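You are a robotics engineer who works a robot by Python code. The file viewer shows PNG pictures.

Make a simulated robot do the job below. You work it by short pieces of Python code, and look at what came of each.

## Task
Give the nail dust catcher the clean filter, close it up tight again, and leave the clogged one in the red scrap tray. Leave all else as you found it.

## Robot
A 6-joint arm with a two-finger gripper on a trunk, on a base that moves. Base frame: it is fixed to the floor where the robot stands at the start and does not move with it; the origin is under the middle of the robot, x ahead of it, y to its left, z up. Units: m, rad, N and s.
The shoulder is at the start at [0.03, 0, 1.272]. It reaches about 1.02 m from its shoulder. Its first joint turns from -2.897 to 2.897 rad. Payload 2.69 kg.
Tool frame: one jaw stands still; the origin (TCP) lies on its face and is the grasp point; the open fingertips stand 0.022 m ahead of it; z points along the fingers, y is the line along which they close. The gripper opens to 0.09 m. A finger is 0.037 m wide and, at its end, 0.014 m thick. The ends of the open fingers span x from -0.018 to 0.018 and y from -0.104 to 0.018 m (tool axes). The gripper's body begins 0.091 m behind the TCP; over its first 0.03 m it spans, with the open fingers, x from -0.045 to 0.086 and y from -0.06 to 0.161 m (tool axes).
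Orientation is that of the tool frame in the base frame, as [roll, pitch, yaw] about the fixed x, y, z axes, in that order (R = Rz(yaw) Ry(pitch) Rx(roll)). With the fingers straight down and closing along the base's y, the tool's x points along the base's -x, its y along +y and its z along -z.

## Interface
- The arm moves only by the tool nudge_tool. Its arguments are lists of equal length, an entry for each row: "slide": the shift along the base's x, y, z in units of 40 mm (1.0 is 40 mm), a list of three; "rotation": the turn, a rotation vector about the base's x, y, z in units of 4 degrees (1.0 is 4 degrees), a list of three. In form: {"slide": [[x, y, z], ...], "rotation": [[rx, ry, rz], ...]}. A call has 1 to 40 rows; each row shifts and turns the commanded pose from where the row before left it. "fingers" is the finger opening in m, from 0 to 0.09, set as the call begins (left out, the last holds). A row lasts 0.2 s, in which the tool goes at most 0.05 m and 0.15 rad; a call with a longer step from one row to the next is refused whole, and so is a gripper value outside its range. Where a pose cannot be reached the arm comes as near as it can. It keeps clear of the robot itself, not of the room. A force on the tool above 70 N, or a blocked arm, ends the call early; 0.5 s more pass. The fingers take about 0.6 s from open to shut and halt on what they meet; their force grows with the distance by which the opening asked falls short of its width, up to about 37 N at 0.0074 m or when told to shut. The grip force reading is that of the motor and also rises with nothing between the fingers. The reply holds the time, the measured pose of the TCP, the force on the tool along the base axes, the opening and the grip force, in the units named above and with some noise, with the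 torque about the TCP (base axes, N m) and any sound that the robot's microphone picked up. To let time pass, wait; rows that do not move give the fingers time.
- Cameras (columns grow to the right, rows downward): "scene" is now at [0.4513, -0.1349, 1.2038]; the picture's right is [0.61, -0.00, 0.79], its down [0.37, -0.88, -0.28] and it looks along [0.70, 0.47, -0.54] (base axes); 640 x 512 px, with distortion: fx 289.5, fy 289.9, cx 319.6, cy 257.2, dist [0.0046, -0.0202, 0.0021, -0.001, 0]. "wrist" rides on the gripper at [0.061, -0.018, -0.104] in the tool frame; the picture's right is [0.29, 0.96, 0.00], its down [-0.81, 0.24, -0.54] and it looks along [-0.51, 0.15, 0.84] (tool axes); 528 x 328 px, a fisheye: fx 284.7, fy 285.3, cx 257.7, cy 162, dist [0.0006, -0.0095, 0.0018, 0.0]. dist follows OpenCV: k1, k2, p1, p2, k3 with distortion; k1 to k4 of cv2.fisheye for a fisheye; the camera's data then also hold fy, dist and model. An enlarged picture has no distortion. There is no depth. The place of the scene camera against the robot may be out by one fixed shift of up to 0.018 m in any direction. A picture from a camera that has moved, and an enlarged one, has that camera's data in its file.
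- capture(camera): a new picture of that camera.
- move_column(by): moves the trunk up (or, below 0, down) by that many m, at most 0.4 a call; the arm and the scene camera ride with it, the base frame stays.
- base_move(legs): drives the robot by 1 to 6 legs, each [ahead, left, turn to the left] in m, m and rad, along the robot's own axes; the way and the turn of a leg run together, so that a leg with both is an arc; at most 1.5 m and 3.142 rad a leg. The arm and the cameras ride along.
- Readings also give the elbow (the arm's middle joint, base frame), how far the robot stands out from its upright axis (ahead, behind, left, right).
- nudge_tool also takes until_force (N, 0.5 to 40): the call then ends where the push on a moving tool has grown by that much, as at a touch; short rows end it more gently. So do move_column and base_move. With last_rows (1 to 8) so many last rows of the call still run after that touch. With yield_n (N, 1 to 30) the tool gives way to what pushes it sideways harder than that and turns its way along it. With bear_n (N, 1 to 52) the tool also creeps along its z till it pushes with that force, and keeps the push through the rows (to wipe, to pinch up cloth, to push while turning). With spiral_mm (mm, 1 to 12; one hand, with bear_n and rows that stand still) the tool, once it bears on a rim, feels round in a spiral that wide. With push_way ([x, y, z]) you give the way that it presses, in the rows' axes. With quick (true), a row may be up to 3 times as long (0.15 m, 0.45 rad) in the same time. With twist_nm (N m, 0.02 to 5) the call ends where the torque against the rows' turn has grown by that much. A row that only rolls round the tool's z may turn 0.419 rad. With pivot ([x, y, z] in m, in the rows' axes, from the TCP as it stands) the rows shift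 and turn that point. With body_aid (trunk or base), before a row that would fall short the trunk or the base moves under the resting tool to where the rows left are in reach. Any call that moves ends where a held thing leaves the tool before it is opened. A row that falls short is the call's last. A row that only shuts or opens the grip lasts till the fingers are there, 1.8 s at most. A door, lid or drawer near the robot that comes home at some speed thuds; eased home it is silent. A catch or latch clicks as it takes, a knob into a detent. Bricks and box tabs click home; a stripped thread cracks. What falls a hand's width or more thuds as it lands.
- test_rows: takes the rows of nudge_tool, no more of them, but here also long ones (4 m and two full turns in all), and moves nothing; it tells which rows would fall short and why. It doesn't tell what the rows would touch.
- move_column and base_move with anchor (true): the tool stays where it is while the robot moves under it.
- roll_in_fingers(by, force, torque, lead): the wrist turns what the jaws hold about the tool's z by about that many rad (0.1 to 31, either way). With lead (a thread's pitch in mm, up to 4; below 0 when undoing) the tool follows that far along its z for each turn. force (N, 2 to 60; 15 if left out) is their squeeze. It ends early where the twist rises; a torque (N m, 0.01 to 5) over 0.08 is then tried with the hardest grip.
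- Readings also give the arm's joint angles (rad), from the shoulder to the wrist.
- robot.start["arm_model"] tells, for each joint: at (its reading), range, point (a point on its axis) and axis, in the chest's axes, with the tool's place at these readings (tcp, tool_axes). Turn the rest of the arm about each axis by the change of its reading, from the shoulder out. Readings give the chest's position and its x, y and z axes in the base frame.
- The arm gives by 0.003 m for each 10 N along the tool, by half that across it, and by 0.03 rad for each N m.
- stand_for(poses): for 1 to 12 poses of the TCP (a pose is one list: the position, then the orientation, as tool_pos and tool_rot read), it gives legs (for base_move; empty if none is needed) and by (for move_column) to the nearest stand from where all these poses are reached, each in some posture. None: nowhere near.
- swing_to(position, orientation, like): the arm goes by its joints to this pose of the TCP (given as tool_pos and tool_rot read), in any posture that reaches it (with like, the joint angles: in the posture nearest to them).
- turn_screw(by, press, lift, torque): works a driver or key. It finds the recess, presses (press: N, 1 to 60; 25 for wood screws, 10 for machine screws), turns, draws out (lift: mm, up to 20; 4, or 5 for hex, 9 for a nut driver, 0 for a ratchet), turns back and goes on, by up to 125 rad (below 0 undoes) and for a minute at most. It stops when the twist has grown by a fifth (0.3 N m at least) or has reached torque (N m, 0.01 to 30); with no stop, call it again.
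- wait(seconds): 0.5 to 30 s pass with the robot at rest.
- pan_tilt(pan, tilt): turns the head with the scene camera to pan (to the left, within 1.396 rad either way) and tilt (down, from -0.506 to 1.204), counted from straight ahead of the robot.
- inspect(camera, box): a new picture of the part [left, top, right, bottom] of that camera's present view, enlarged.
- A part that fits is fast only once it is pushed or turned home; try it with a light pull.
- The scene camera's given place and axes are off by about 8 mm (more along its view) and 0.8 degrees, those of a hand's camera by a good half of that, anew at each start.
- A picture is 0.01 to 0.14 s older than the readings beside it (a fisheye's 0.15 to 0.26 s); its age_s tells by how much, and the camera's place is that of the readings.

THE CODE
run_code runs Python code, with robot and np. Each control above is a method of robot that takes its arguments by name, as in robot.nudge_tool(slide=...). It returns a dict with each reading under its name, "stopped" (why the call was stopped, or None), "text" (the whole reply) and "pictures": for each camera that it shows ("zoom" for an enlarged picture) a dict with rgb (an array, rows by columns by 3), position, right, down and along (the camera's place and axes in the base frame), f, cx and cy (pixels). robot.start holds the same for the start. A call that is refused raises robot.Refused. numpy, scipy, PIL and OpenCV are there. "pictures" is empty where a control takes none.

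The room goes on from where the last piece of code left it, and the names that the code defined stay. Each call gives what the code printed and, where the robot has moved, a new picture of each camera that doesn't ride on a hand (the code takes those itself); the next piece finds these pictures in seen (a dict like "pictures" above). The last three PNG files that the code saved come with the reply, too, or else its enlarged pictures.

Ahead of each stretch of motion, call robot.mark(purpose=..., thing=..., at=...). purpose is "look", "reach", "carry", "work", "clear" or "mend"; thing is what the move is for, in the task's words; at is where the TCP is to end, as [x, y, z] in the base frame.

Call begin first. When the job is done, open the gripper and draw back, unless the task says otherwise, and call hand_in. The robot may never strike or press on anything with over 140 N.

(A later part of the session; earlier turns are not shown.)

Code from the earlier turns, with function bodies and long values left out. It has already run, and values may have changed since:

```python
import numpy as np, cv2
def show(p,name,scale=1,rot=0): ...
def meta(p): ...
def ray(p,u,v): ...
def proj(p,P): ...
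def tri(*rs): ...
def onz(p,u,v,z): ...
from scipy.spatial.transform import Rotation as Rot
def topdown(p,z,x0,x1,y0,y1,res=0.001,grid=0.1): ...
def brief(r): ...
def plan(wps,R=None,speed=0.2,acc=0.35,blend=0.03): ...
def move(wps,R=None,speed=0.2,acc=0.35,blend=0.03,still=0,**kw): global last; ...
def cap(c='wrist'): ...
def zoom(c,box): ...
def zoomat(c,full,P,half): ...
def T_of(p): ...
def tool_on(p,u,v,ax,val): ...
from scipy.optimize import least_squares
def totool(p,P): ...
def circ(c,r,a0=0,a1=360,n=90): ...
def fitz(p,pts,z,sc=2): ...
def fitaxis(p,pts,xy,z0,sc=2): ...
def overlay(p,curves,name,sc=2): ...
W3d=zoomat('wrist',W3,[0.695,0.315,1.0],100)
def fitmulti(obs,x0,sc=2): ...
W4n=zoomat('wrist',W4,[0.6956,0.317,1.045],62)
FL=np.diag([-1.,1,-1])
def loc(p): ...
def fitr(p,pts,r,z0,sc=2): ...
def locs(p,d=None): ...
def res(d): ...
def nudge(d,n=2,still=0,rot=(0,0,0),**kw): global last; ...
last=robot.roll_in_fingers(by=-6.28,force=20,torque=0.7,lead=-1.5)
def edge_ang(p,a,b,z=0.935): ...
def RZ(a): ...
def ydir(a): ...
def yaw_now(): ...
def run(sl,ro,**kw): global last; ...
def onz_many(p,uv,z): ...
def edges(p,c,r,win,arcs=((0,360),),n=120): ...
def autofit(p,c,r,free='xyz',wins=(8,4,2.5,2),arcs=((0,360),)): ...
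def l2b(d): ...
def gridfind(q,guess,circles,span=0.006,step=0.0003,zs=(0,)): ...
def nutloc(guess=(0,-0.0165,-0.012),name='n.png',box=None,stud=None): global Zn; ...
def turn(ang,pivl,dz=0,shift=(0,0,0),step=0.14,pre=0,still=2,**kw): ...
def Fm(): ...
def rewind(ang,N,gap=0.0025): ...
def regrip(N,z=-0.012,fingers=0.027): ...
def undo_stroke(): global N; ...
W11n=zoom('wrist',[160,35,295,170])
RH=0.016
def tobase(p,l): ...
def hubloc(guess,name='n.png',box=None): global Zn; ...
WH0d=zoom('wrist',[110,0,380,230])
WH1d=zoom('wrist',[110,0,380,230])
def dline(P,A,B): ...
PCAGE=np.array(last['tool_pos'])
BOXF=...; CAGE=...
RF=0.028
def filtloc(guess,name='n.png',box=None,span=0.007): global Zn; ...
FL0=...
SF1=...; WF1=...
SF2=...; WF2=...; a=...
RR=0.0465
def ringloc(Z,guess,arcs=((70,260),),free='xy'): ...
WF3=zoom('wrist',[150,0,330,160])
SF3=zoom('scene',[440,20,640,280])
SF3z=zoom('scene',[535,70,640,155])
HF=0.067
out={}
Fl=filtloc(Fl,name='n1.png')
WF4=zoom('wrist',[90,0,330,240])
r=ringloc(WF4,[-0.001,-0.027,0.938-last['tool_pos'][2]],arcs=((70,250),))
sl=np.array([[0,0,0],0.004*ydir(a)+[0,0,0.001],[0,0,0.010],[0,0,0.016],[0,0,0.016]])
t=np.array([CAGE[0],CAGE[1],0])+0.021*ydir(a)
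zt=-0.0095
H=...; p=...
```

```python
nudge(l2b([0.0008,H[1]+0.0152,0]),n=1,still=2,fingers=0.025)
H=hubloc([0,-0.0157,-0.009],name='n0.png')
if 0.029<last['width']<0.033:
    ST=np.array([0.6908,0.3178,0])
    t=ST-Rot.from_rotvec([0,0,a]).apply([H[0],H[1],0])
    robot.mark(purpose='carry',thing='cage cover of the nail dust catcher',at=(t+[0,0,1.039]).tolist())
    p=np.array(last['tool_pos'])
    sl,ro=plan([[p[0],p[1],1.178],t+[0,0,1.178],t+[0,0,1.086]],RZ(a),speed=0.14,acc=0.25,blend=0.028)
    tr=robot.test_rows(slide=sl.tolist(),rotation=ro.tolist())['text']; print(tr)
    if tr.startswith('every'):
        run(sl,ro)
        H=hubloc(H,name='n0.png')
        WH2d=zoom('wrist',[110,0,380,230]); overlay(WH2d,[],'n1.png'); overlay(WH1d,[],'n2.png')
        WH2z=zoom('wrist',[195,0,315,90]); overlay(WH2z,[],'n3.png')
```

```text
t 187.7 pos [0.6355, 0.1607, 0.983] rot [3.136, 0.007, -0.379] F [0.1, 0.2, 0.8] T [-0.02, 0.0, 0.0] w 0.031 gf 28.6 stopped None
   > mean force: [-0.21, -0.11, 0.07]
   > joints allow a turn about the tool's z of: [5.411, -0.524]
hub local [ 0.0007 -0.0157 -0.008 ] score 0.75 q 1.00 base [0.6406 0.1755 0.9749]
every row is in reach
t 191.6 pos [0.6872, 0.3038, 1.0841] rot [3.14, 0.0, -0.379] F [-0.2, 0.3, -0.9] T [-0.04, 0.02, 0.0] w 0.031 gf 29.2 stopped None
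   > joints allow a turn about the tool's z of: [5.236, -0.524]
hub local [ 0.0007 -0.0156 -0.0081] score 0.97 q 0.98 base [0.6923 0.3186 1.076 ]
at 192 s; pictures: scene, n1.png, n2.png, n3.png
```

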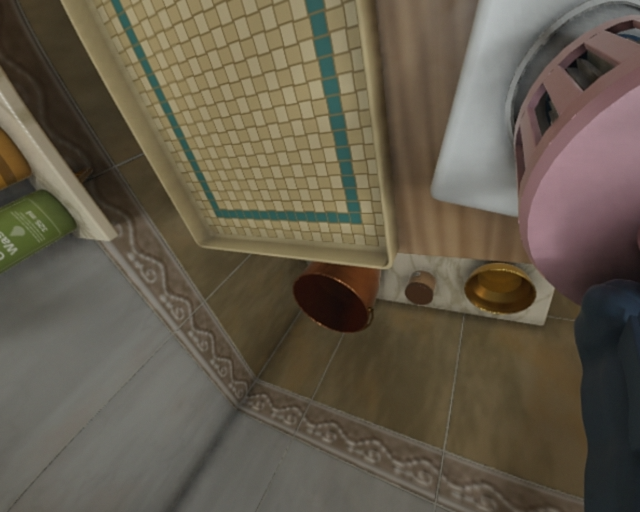

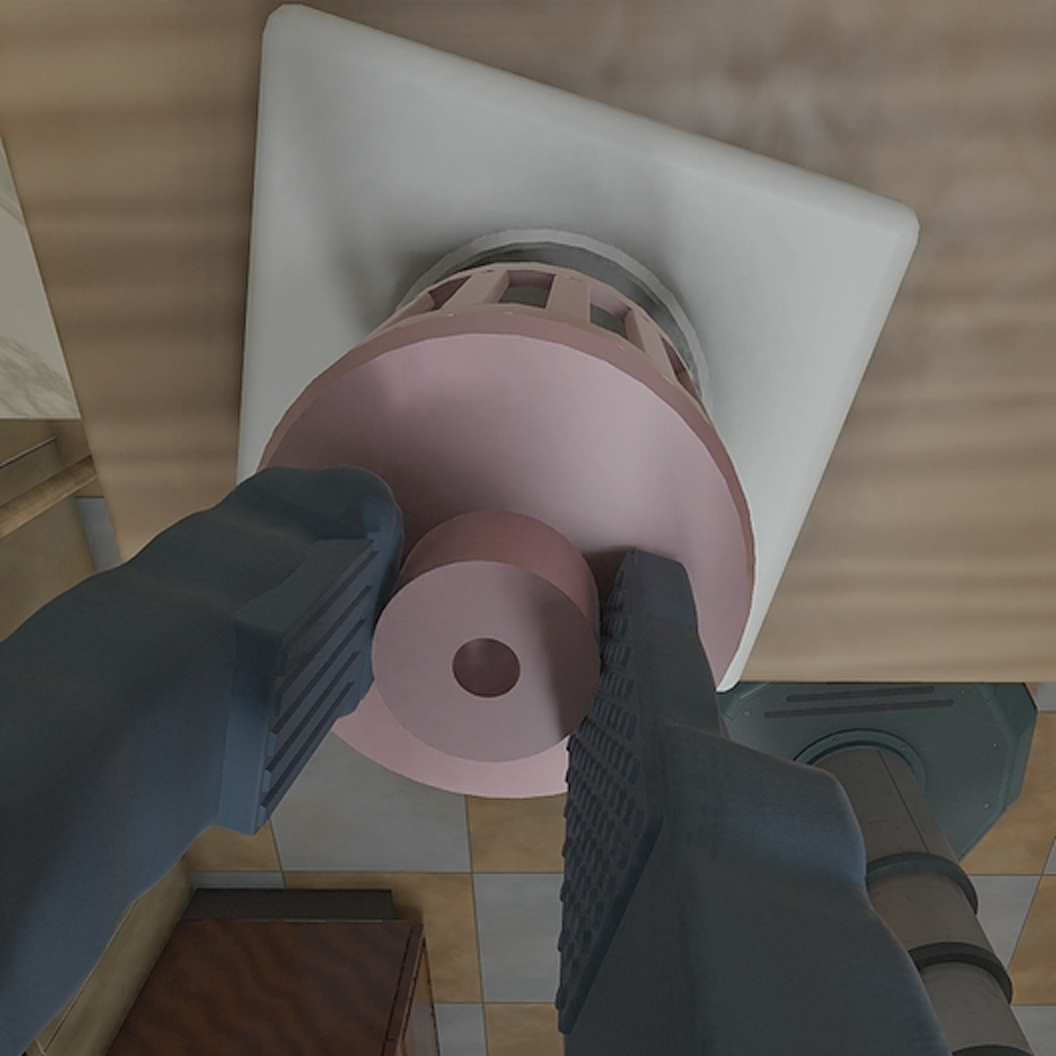

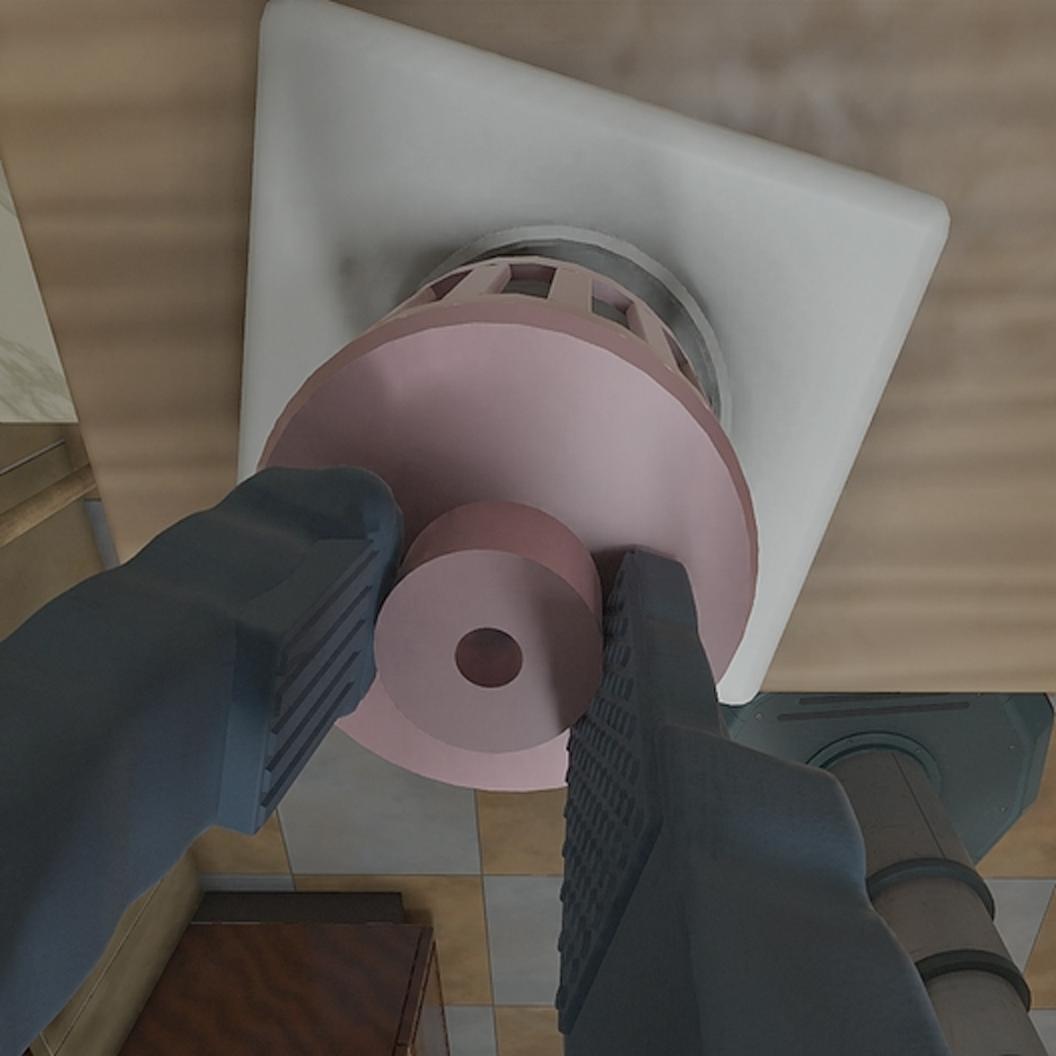

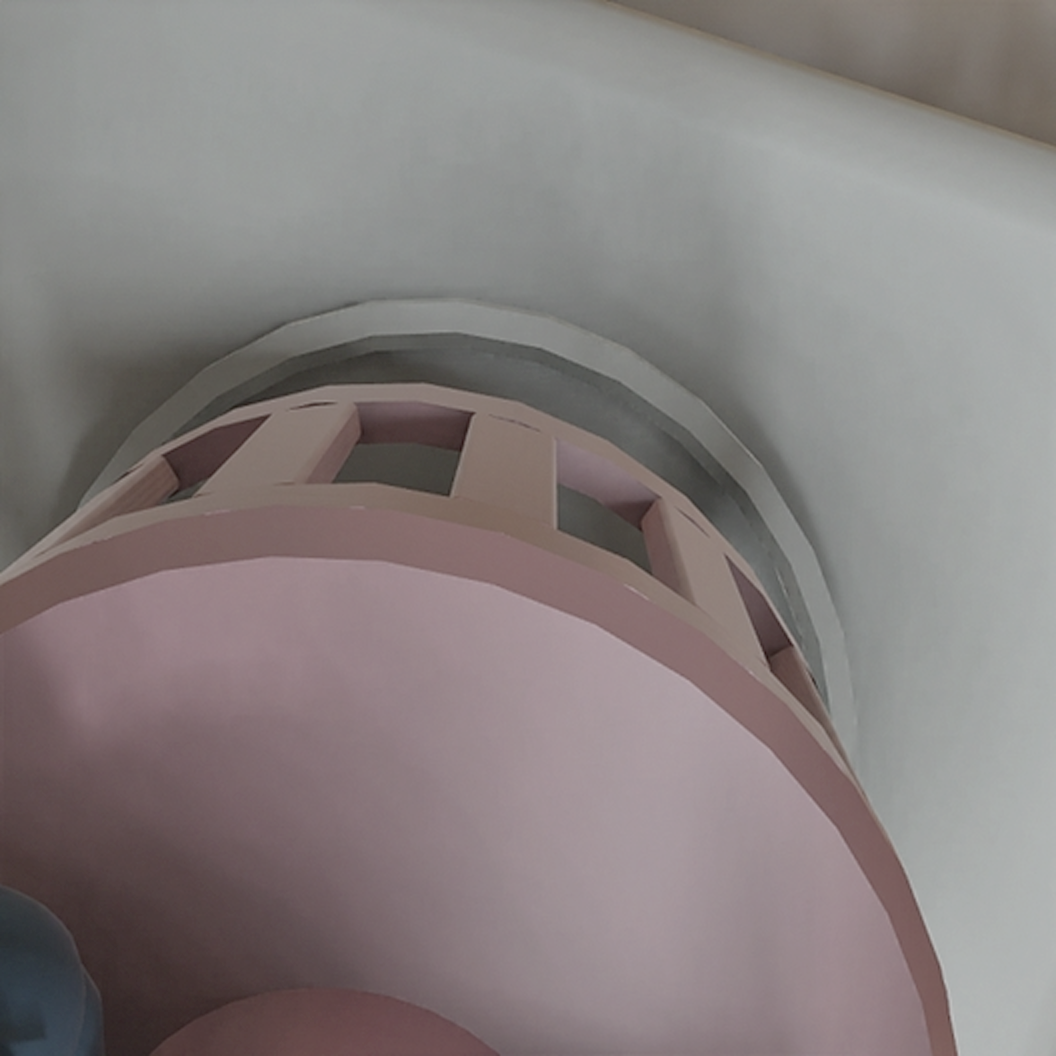

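```python
for nm,Z,Hh in (('seated',WH0d,[-0.0007,-0.0157]),('ref',WH1d,[-0.0007,-0.0157]),('now',WH2d,H),('nowz',WH2z,H)):
    r=ringloc(Z,[0,-0.0155,0.938-Z['tp'][2]],arcs=((125,225),)); print(nm,r,r[0][:2]-np.array(Hh)[:2],Z['tp'],Z['tr'])
```

```text
seated (array([ 0.0017, -0.0147, -0.1005]), np.float64(0.9882459015676892), 0.5757575757575758) [0.0024 0.001 ] [0.6841 0.3043 1.0385] [ 3.14   0.005 -0.386]
ref (array([-0.0017, -0.0109, -0.1399]), np.float64(0.9811011283913832), 0.9090909090909091) [-0.001   0.0048] [0.6848 0.3057 1.0779] [-3.135  0.004 -0.386]
now (array([ 0.0004, -0.0141, -0.1461]), np.float64(0.9868361035351662), 0.8484848484848485) [-0.0003  0.0015] [0.6872 0.3038 1.0841] [ 3.14   0.    -0.379]
nowz (array([ 0.0003, -0.0139, -0.1461]), np.float64(0.9810994453150341), 0.7272727272727273) [-0.0004  0.0017] [0.6872 0.3038 1.0841] [ 3.14   0.    -0.379]
at 192 s; pictures: none, as the robot has not moved
```

```python
sl=np.array([[0,0,-0.003]]*12+[[0,0,-0.002]]*9); sl[:2]+=l2b([0,0.0011,0])/2
run(sl/0.04,np.zeros_like(sl),until_force=7)
H=hubloc(H,name='n0.png'); WH3d=zoom('wrist',[110,0,380,230]); overlay(WH3d,[],'n1.png'); overlay(WH0d,[],'n2.png')
print(ringloc(WH3d,[0,-0.0155,0.938-last['tool_pos'][2]],arcs=((125,225),)))
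```

```text
t 196.2 pos [0.6864, 0.3031, 1.0391] rot [-3.136, -0.002, -0.378] F [0.1, 0.2, -0.7] T [-0.03, -0.01, 0.01] w 0.031 gf 29.5 stopped stopped in row 20: the force on the tool changed by as much as was asked; the commanded pose now lies on the row's line, as far along as the tool got
   > joints allow a turn about the tool's z of: [5.236, -0.524]
   > stopped in row 20: the force on the tool changed by as much as was asked; the commanded pose now lies on the row's line, as far along as the tool got
hub local [ 0.0006 -0.0157 -0.0079] score 0.93 q 0.98 base [0.6916 0.3179 1.0313]
(array([ 0.0038, -0.0154, -0.1011]), np.float64(0.9553660403958922), 0.6666666666666666)
at 196 s; pictures: scene, n0.png, n1.png, n2.png
```

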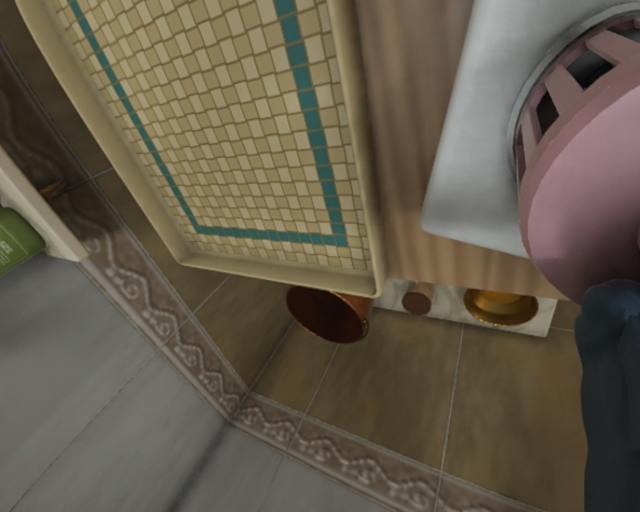

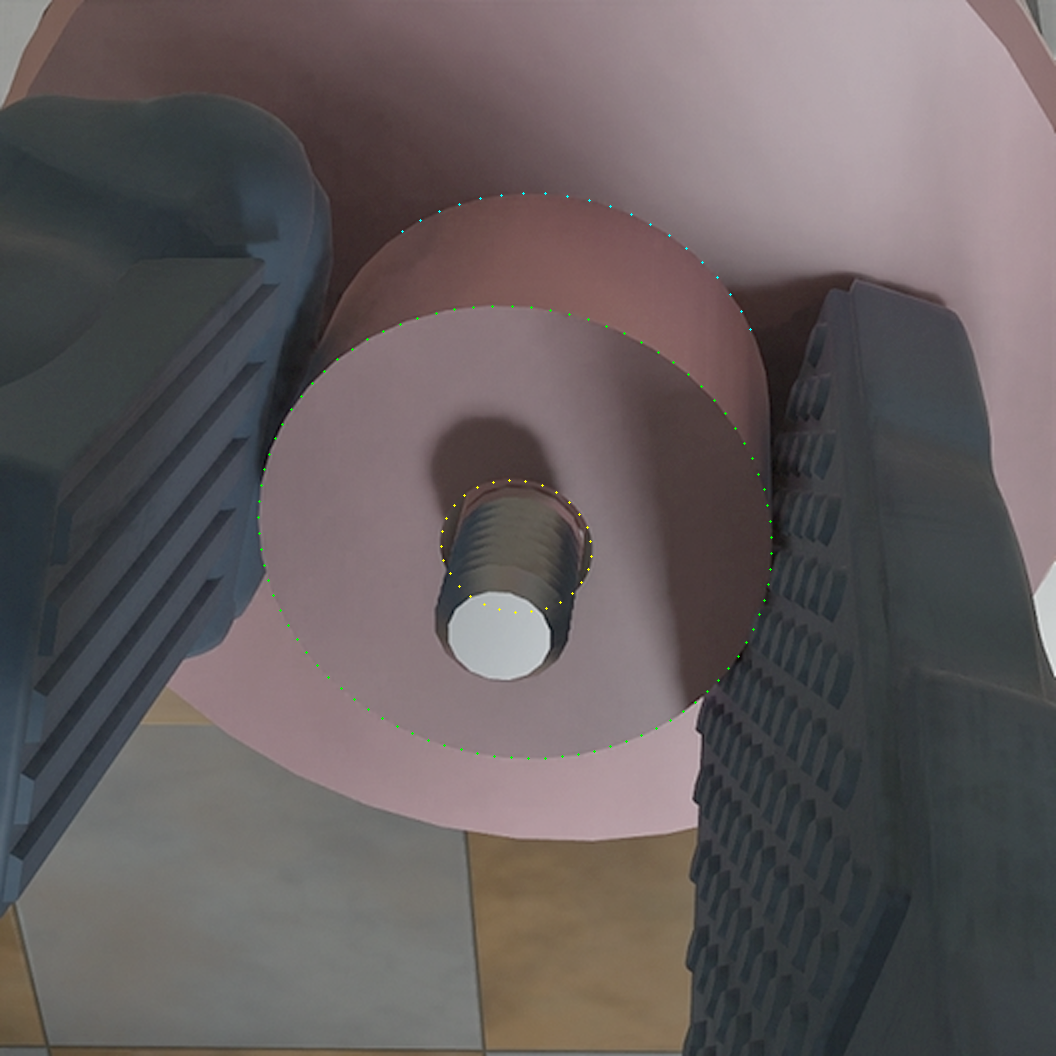

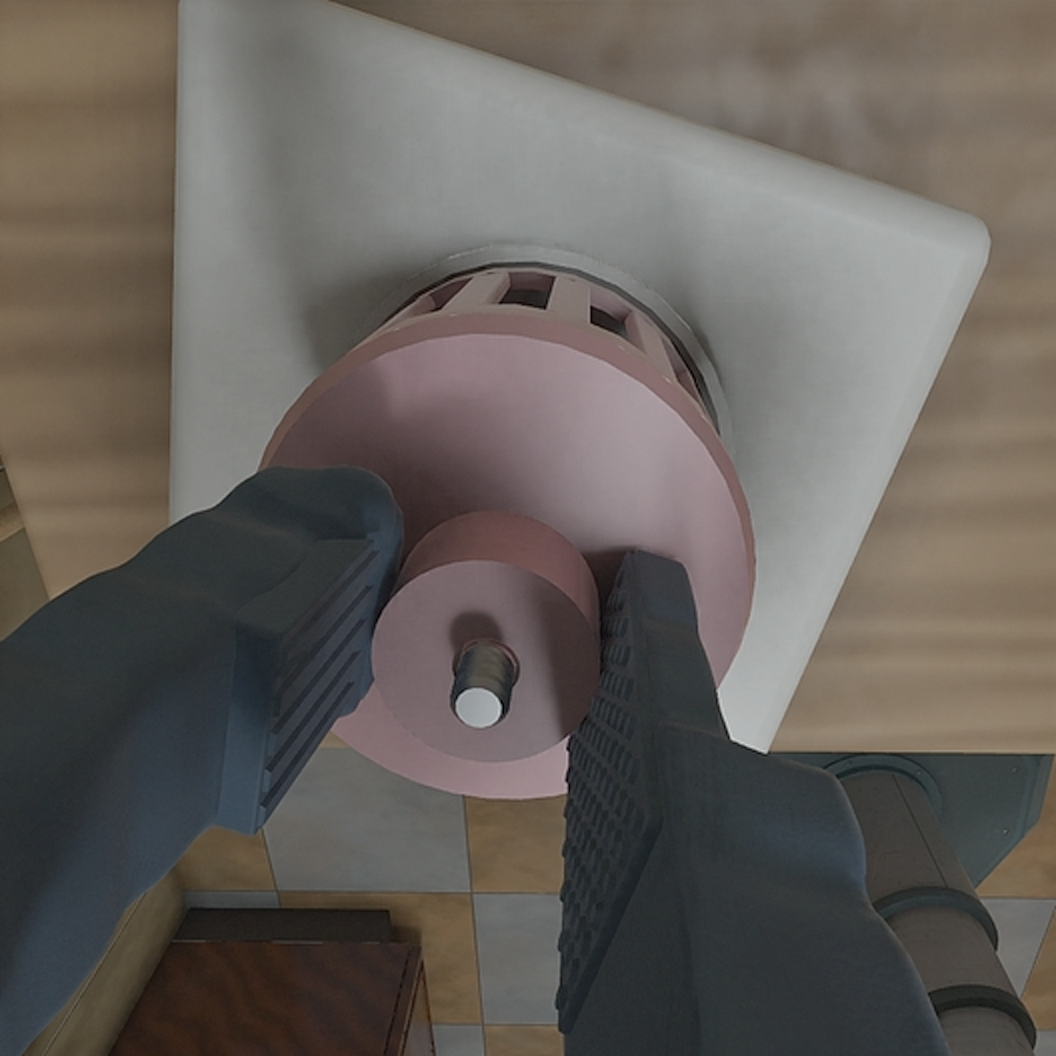

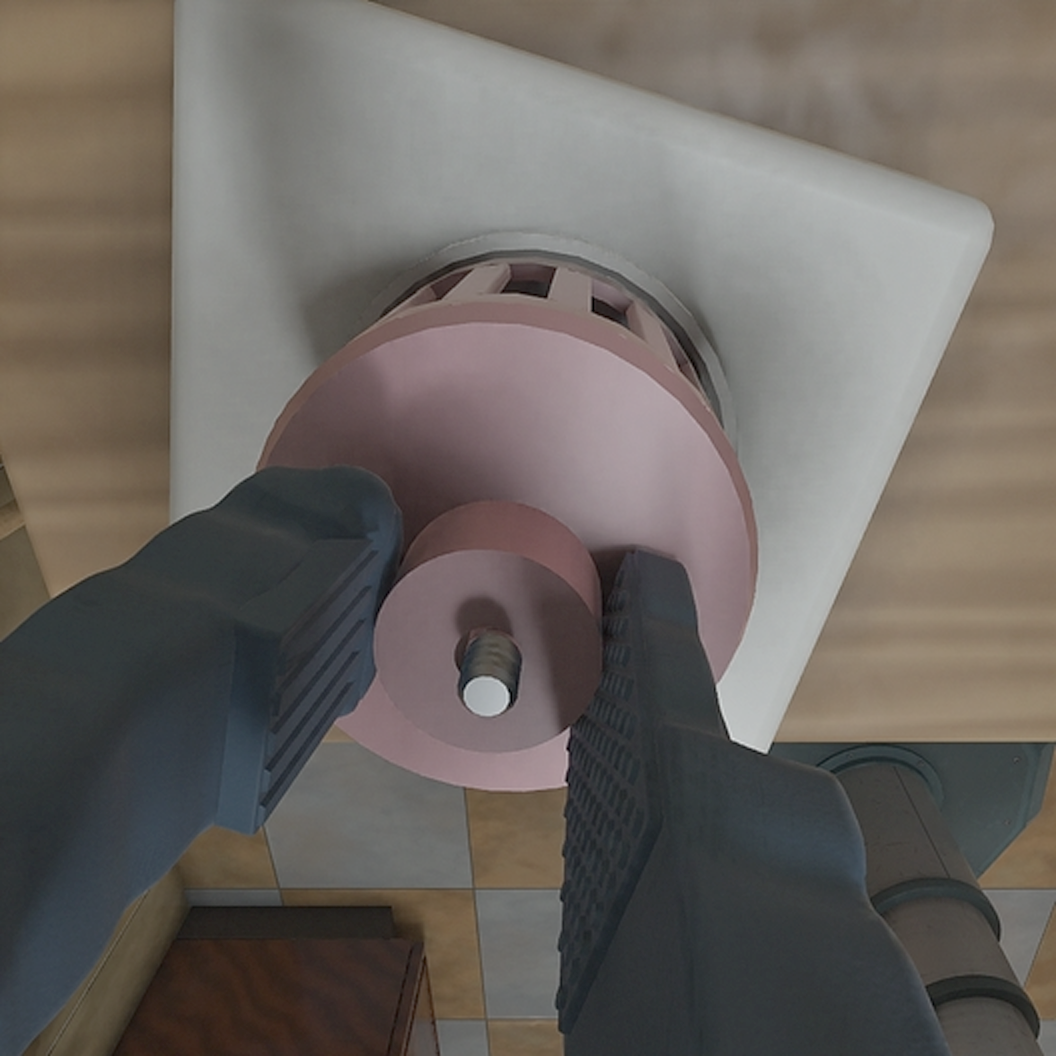

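```python
p=np.array(last['tool_pos'])
robot.mark(purpose='clear',thing='cage cover of the nail dust catcher',at=(p+[0,0,0.035]).tolist())
sl=np.array([[0,0,0],0.003*ydir(a)+[0,0,0.001],[0,0,0.009],[0,0,0.014],[0,0,0.012]])
run(sl/0.04,np.zeros_like(sl),fingers=0.046)
Hs=hubloc([0,-0.0185,-0.043],name='n0.png',box=[160,35,295,170]); ZHs=Zn
aN=2.62; NP=np.array([0.6045,0.0753,0]); t=NP+0.0215*ydir(aN)
robot.mark(purpose='reach',thing='nut of the nail dust catcher',at=(NP+0.0155*ydir(aN)+[0,0,0.904]).tolist())
p=np.array(last['tool_pos'])
sl,ro=plan([p+[0,-0.005,0.016],t+[0.003,0.01,1.075],t+[0,0,0.936]],RZ(aN),blend=0.06)
tr=robot.test_rows(slide=sl.tolist(),rotation=ro.tolist())['text']; print(tr)
if tr.startswith('every'):
    run(sl,ro)
    N=nutloc(guess=(0,-0.0215,-0.045),name='n1.png',box=[160,45,295,180]); Wc=cap(); show(Wc,'w.png',2)
```

```text
t 198.2 pos [0.6859, 0.2996, 1.0747] rot [-3.135, -0.002, -0.378] F [0.3, 0.7, 0.8] T [-0.02, -0.01, -0.02] w 0.0462 gf 0.1 stopped None
   > joints allow a turn about the tool's z of: [5.236, -0.524]
hub local [ 0.001  -0.0196 -0.0383] score 0.90 q 0.98 base [0.6923 0.3184 1.0365]
every row is in reach
t 201.9 pos [0.5952, 0.0555, 0.9386] rot [3.138, 0.0, -0.521] F [0.4, 1.0, -0.6] T [-0.03, 0.01, 0.0] w 0.0462 gf 0.2 stopped None
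   > joints allow a turn about the tool's z of: [5.411, -0.524]
nut local [ 0.0023 -0.0225 -0.0472] score 0.99 q 0.88 base [0.6043 0.0761 0.8913] over hub foot 0.0470 stud depth 0.0124
at 202 s; pictures: scene, n0.png, n1.png, w.png
```

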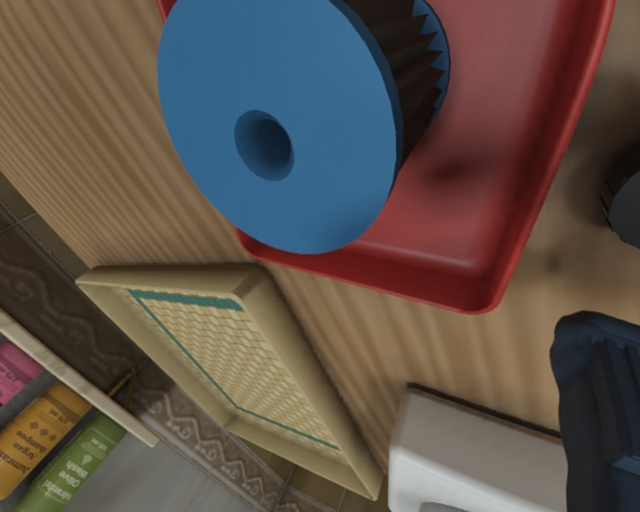

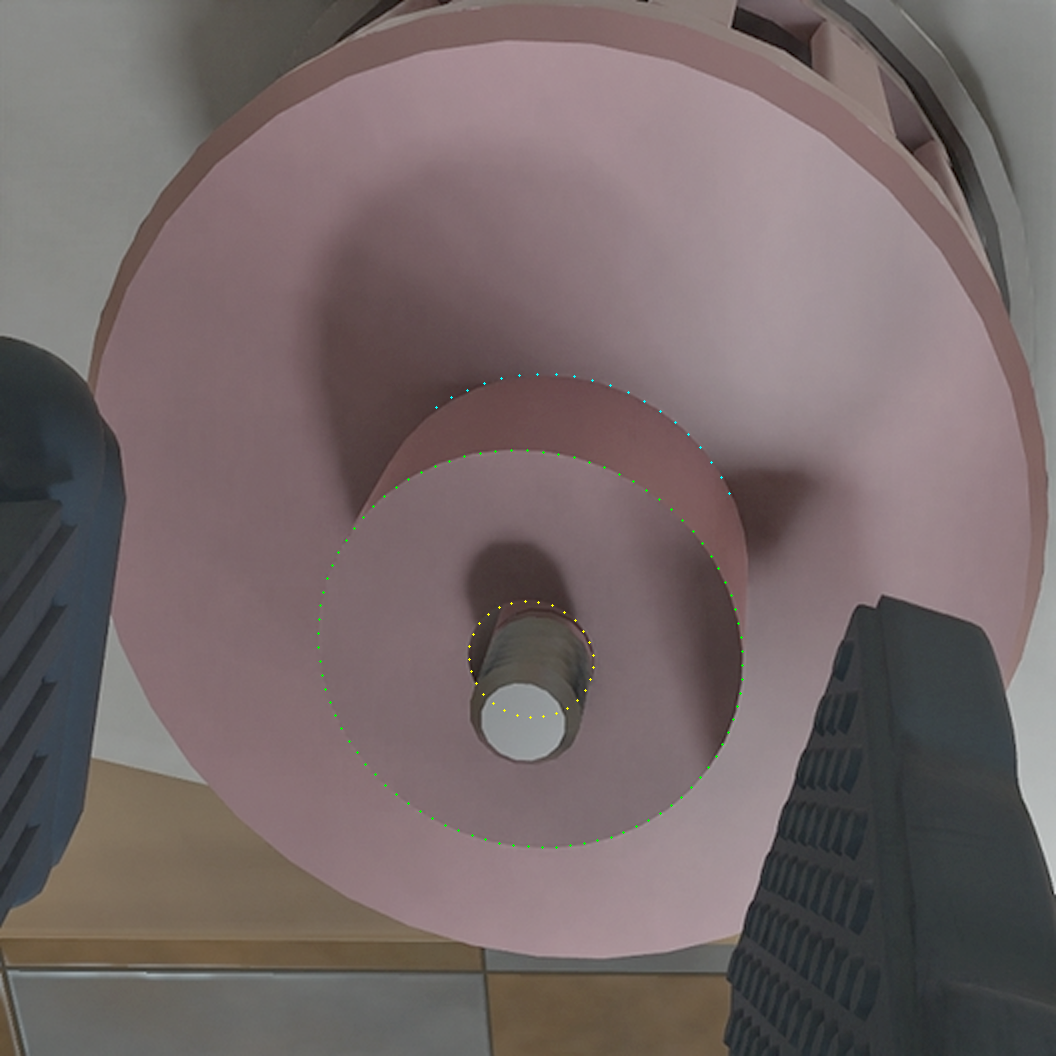

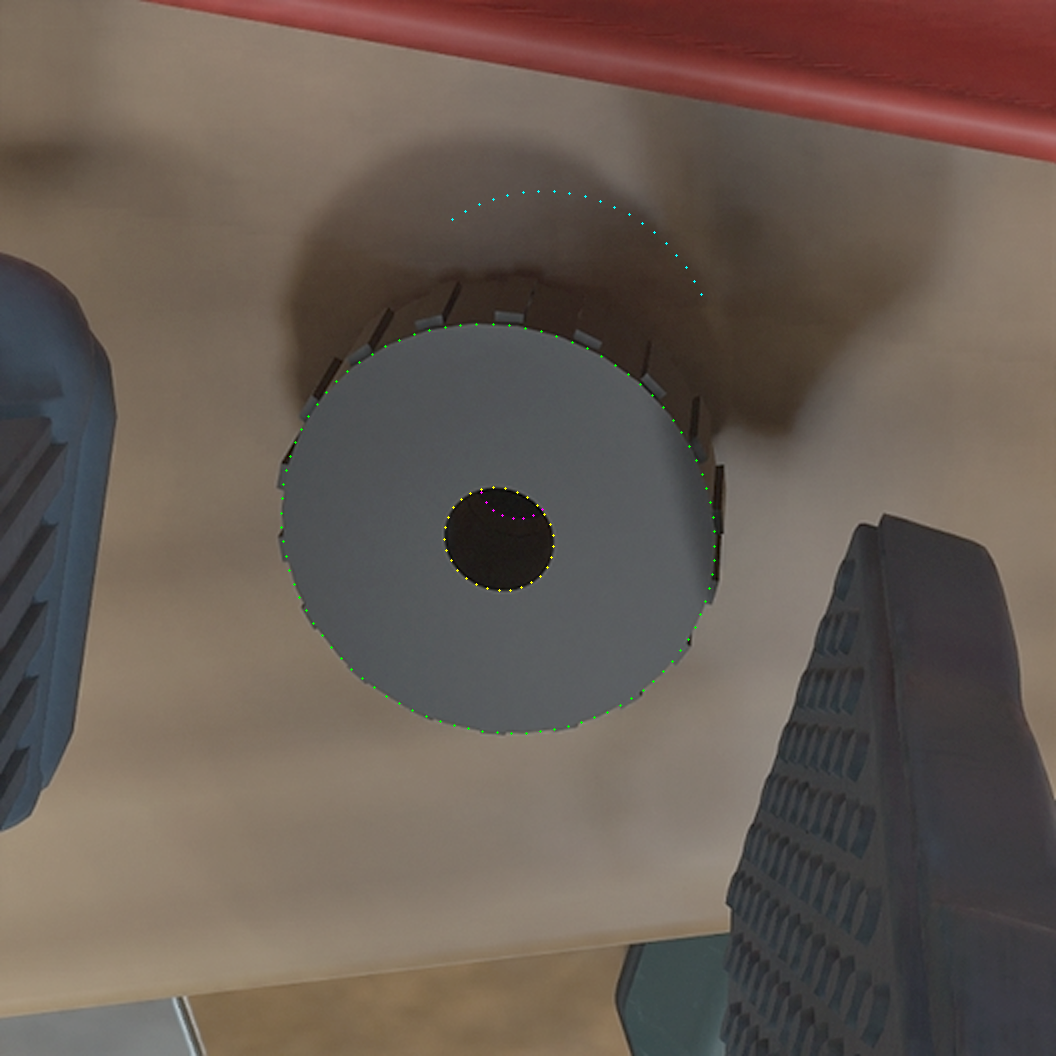

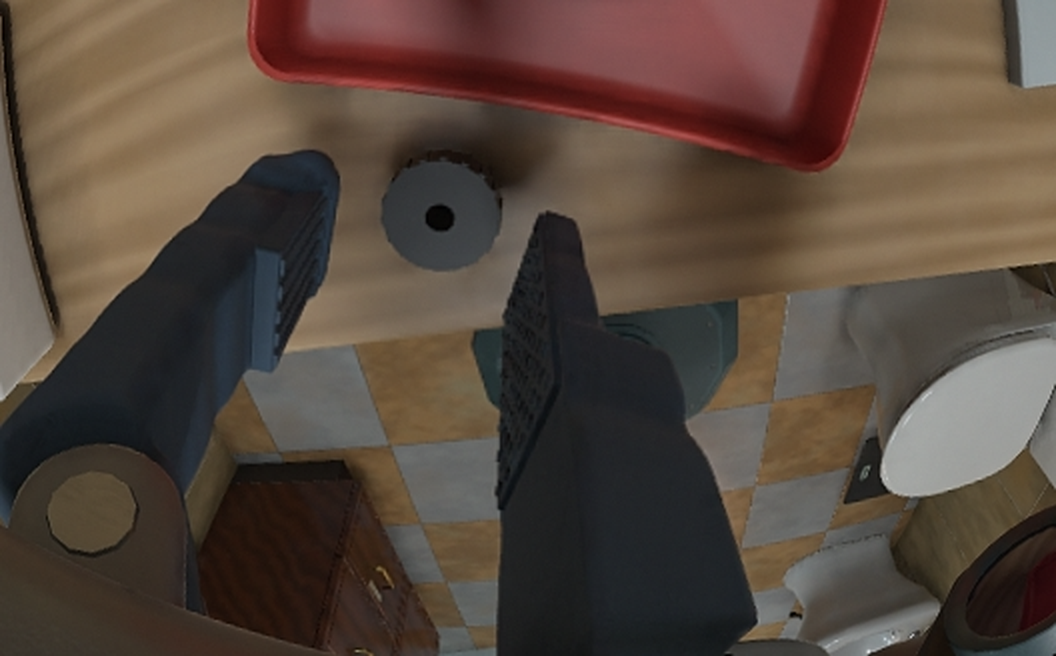

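```python
zt=-0.0127; p=np.array(last['tool_pos'])
move([p+l2b([N[0],N[1]+0.0205,N[2]-zt+0.012]),p+l2b([N[0],N[1]+0.0172,N[2]-zt])],speed=0.03,blend=0.01,until_force=4)
N=nutloc(guess=(0,-0.0175,zt),name='n0.png')
if np.abs(N-[0,-0.018,zt]).max()<0.003:
    nudge(l2b([0,min(0,N[1]+0.017),0.5*(N[2]-zt)]),n=1,still=2,fingers=0.026)
    N=nutloc(name='n1.png')
    if 0.029<last['width']<0.033:
        a=3.20; ST=np.array([0.6912,0.3176,0])
        t=ST-Rot.from_rotvec([0,0,a]).apply([N[0],N[1],0])
        robot.mark(purpose='carry',thing='nut of the nail dust catcher',at=(t+[0,0,1.064]).tolist())
        p=np.array(last['tool_pos'])
        sl,ro=plan([p+[0.0,0.03,0.19],t+[0,0,1.10],t+[0,0,1.078]],RZ(a),blend=0.08)
        tr=robot.test_rows(slide=sl.tolist(),rotation=ro.tolist())['text']; print(tr)
        if tr.startswith('every'):
            run(sl,ro)
            N=nutloc(name='n1.png'); ZA=zoom('wrist',[160,20,315,175]); overlay(ZA,[],'n2.png')
```

```text
t 204.2 pos [0.5944, 0.0606, 0.901] rot [3.138, 0.0, -0.521] F [-0.1, -0.5, 0.4] T [0.0, 0.0, 0.02] w 0.0462 gf 0.0 stopped stopped in row 7: the force on the tool changed by as much as was asked; the commanded pose now lies on the row's line, as far along as the tool got
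   > joints allow a turn about the tool's z of: [5.411, -0.524]
   > stopped in row 7: the force on the tool changed by as much as was asked; the commanded pose now lies on the row's line, as far along as the tool got
nut local [-0.0016 -0.0173 -0.0112] score 0.94 q 0.87 base [0.6044 0.0747 0.8897] over hub foot 0.0328 stud depth 0.0132
t 205.3 pos [0.5949, 0.0609, 0.9011] rot [3.136, 0.001, -0.521] F [0.1, -0.5, 0.6] T [0.01, 0.02, 0.0] w 0.0314 gf 26.1 stopped None
   > mean force: [-0.01, 0.04, 0.4]
   > joints allow a turn about the tool's z of: [5.411, -0.524]
nut local [-0.0016 -0.016  -0.0107] score 0.95 q 0.90 base [0.6042 0.0739 0.8903] over hub foot 0.0403 stud depth 0.0133
every row is in reach
t 209.3 pos [0.6907, 0.3004, 1.0783] rot [-3.135, 0.001, 0.054] F [0.3, -0.3, -1.2] T [-0.02, 0.02, 0.02] w 0.0314 gf 25.7 stopped None
   > joints allow a turn about the tool's z of: [5.76, -0.175]
nut local [-0.0016 -0.016  -0.0107] score 0.95 q 0.95 base [0.6914 0.3165 1.0677] over hub foot 0.0392 stud depth 0.0129
at 209 s; pictures: scene, n0.png, n1.png, n2.png
```

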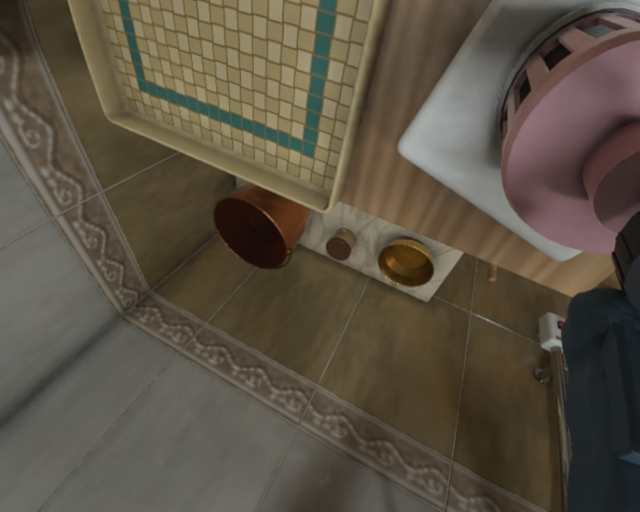

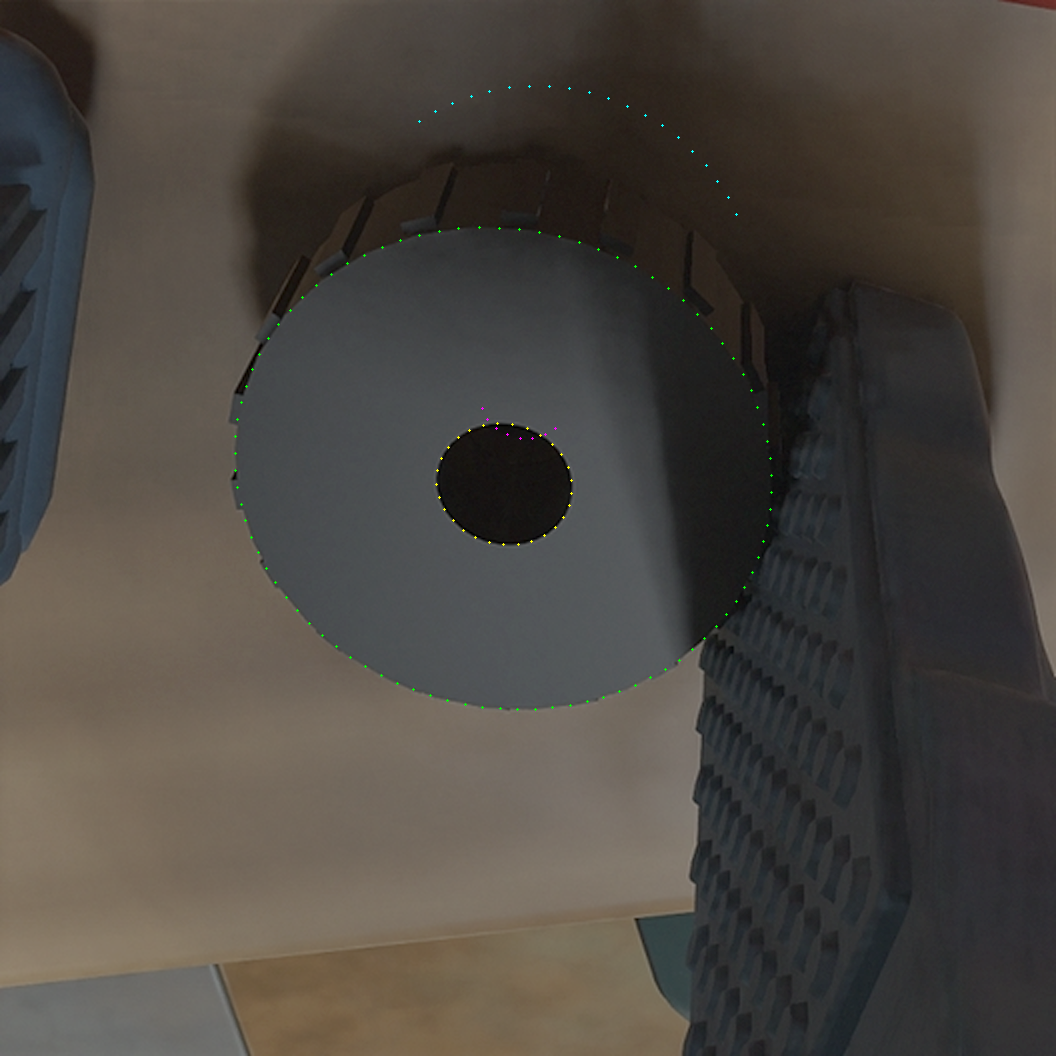

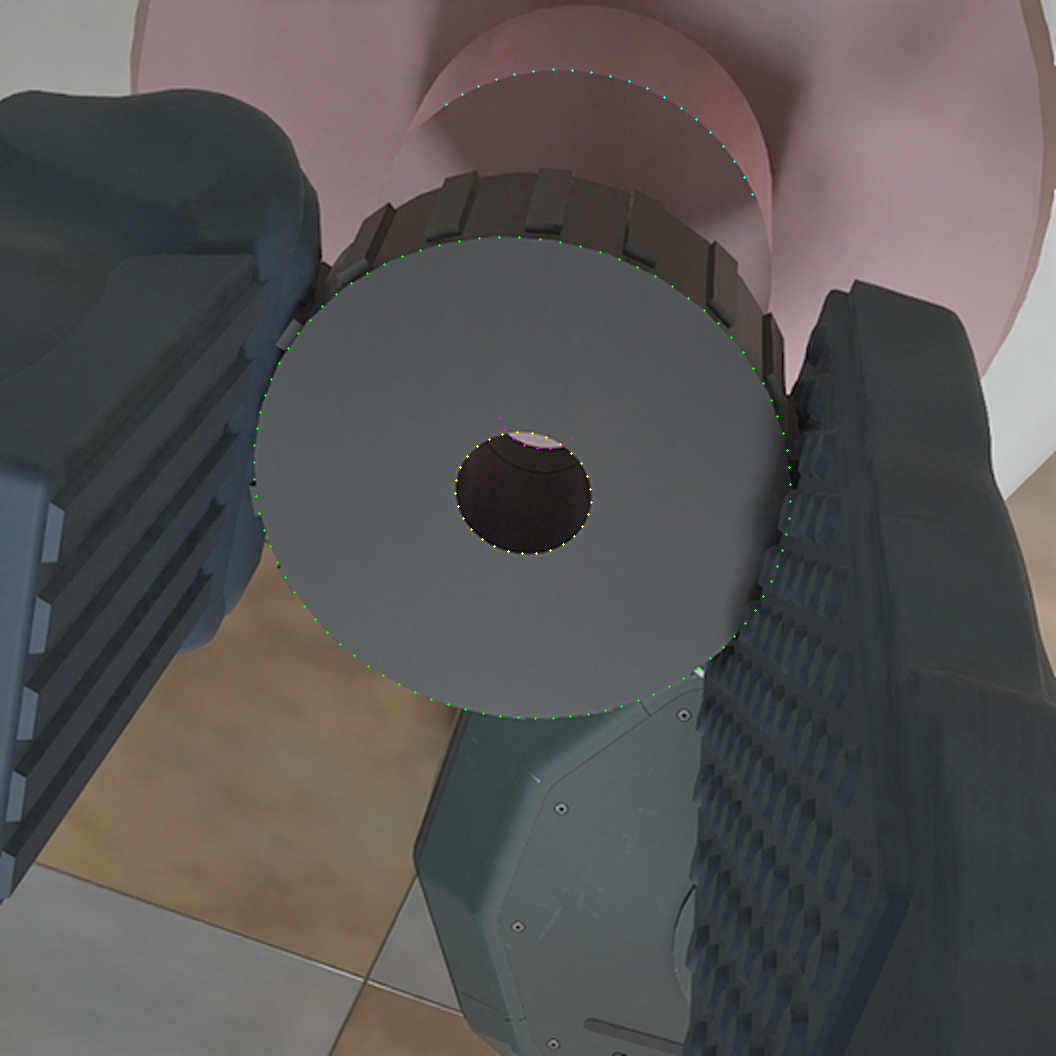

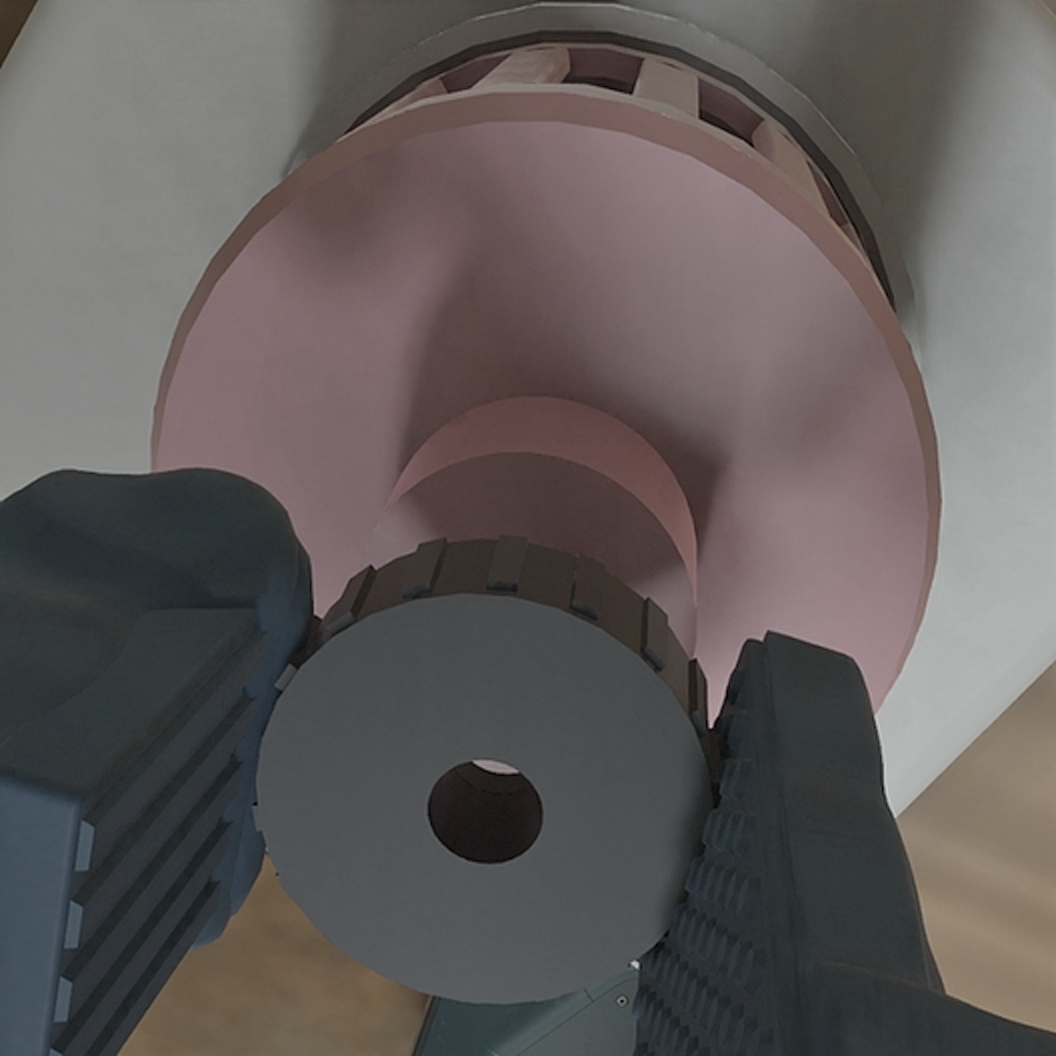

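```python
q=loc(ZHs)
ct=autofit(q,Hs+[0,0,-0.023],0.040,'zr',wins=(8,4,3,2),arcs=((60,250),(-40,20)))[0]; DZC,RC=ct[2]-Hs[2],ct[3]; print(DZC,RC)
stp=autofit(q,Hs+[0,0.0006,0.0106],0.003,'xy',wins=(4,2,1.5)); print('stud off',stp[0][:3]-Hs,stp[1],autofit(q,stp[0][:3],0.003,'xyz',wins=(2,1.5))[0][:3]-Hs)
SO=Rot.from_rotvec([0,0,2.76]).apply([*(stp[0][:2]-Hs[:2]),0])
def cagefit(Z,guess,name=None,top=True):
    q=loc(Z); cs=[(RH,-0.02,120,240),(RC,DZC,70,245)]+([(RH,0,115,245)] if top else [])
    c,sc=gridfind(q,guess,cs,span=0.004,step=0.0004,zs=np.arange(-0.006,0.0061,0.001)); x=c.copy()
    for wn in (3,2,2):
        Es=[edges(q,x+[0,0,dz],r,wn,((a0,a1),),n=240) for r,dz,a0,a1 in cs]
        f=least_squares(lambda v:np.concatenate([(np.linalg.norm(onz_many(q,E,v[2]+c_[1])[:,:2]-v[:2],axis=1)-c_[0])*1000 for E,c_ in zip(Es,cs)]),x,loss='cauchy',f_scale=0.15,x_scale=0.001); x=f.x
    if name: overlay(q,[circ(x+[0,0,dz],r,a0,a1,40) for r,dz,a0,a1 in cs],name)
    return x
print('check',cagefit(ZHs,Hs)-Hs, cagefit(W11n,[0.0003,-0.0229,-0.0488]))
Hc=cagefit(ZA,[N[0],N[1],-0.049],'n2.png'); print('hub',Hc,'nut',N)
d=l2b(Hc-N)+SO; print('stud - nut (base)',d)
```

```text
-0.022788901842539032 0.039903040509634106
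stud off [0.0001 0.0005 0.0106] 1.0 [0.0004 0.0005 0.01  ]
check [-0.      0.0002  0.0002] [ 0.0002 -0.0228 -0.0484]
hub [-0.0019 -0.0157 -0.0482] nut [-0.0016 -0.016  -0.0107]
stud - nut (base) [-0.     -0.0008 -0.0375]
at 209 s; pictures: n2.png
```

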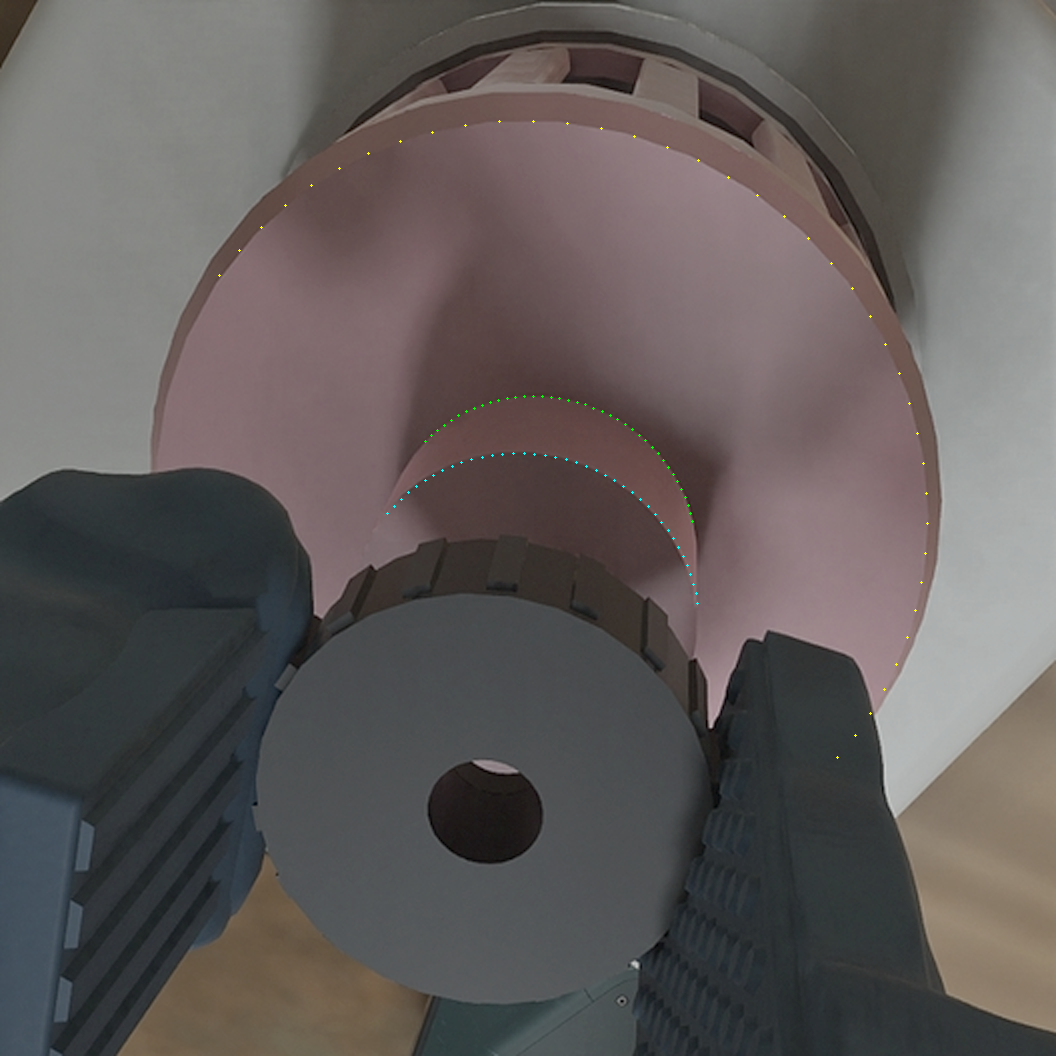

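```python
BOXA=[150,15,320,185]
def gapnow(N,name='n2.png',g=0.02):
    global ZA
    ZA=zoom('wrist',BOXA); Hc=cagefit(ZA,[N[0],N[1],N[2]-g],name,top=False); print('   nut top over hub top %.4f  side'%(N[2]-Hc[2]),l2b(Hc-N)[:2]); return N[2]-Hc[2]
sl=np.array([[0,0,-0.003]]*3+[[0,0,-0.0015]]*9); sl[0,:2]+=[0,-0.0006]
run(sl/0.04,np.zeros_like(sl),until_force=4)
N=nutloc(name='n1.png'); g=gapnow(N,g=0.022)
print('tight ref',[-0.0117-cagefit(W4n,[0,-0.0178,-0.027],top=False)[2],-0.0463-cagefit(W3d,[-0.0004,-0.021,-0.061],top=False)[2]])
```

```text
t 212.0 pos [0.6896, 0.302, 1.0627] rot [-3.137, 0.003, 0.055] F [-2.0, -1.2, 2.5] T [-0.08, 0.04, 0.04] w 0.0308 gf 22.5 stopped stopped in row 11: the force on the tool changed by as much as was asked; the commanded pose now lies on the row's line, as far along as the tool got
   > joints allow a turn about the tool's z of: [5.76, -0.175]
   > stopped in row 11: the force on the tool changed by as much as was asked; the commanded pose now lies on the row's line, as far along as the tool got
nut local [-0.0029 -0.0155 -0.0108] score 0.99 q 0.93 base [0.6916 0.3177 1.0519] over hub foot 0.0431 stud depth 0.0112
   nut top over hub top 0.0211  side [0.0004 0.0001]
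tight ref [np.float64(0.017355994869412618), np.float64(0.016687346367207624)]
at 212 s; pictures: scene, n1.png, n2.png
```

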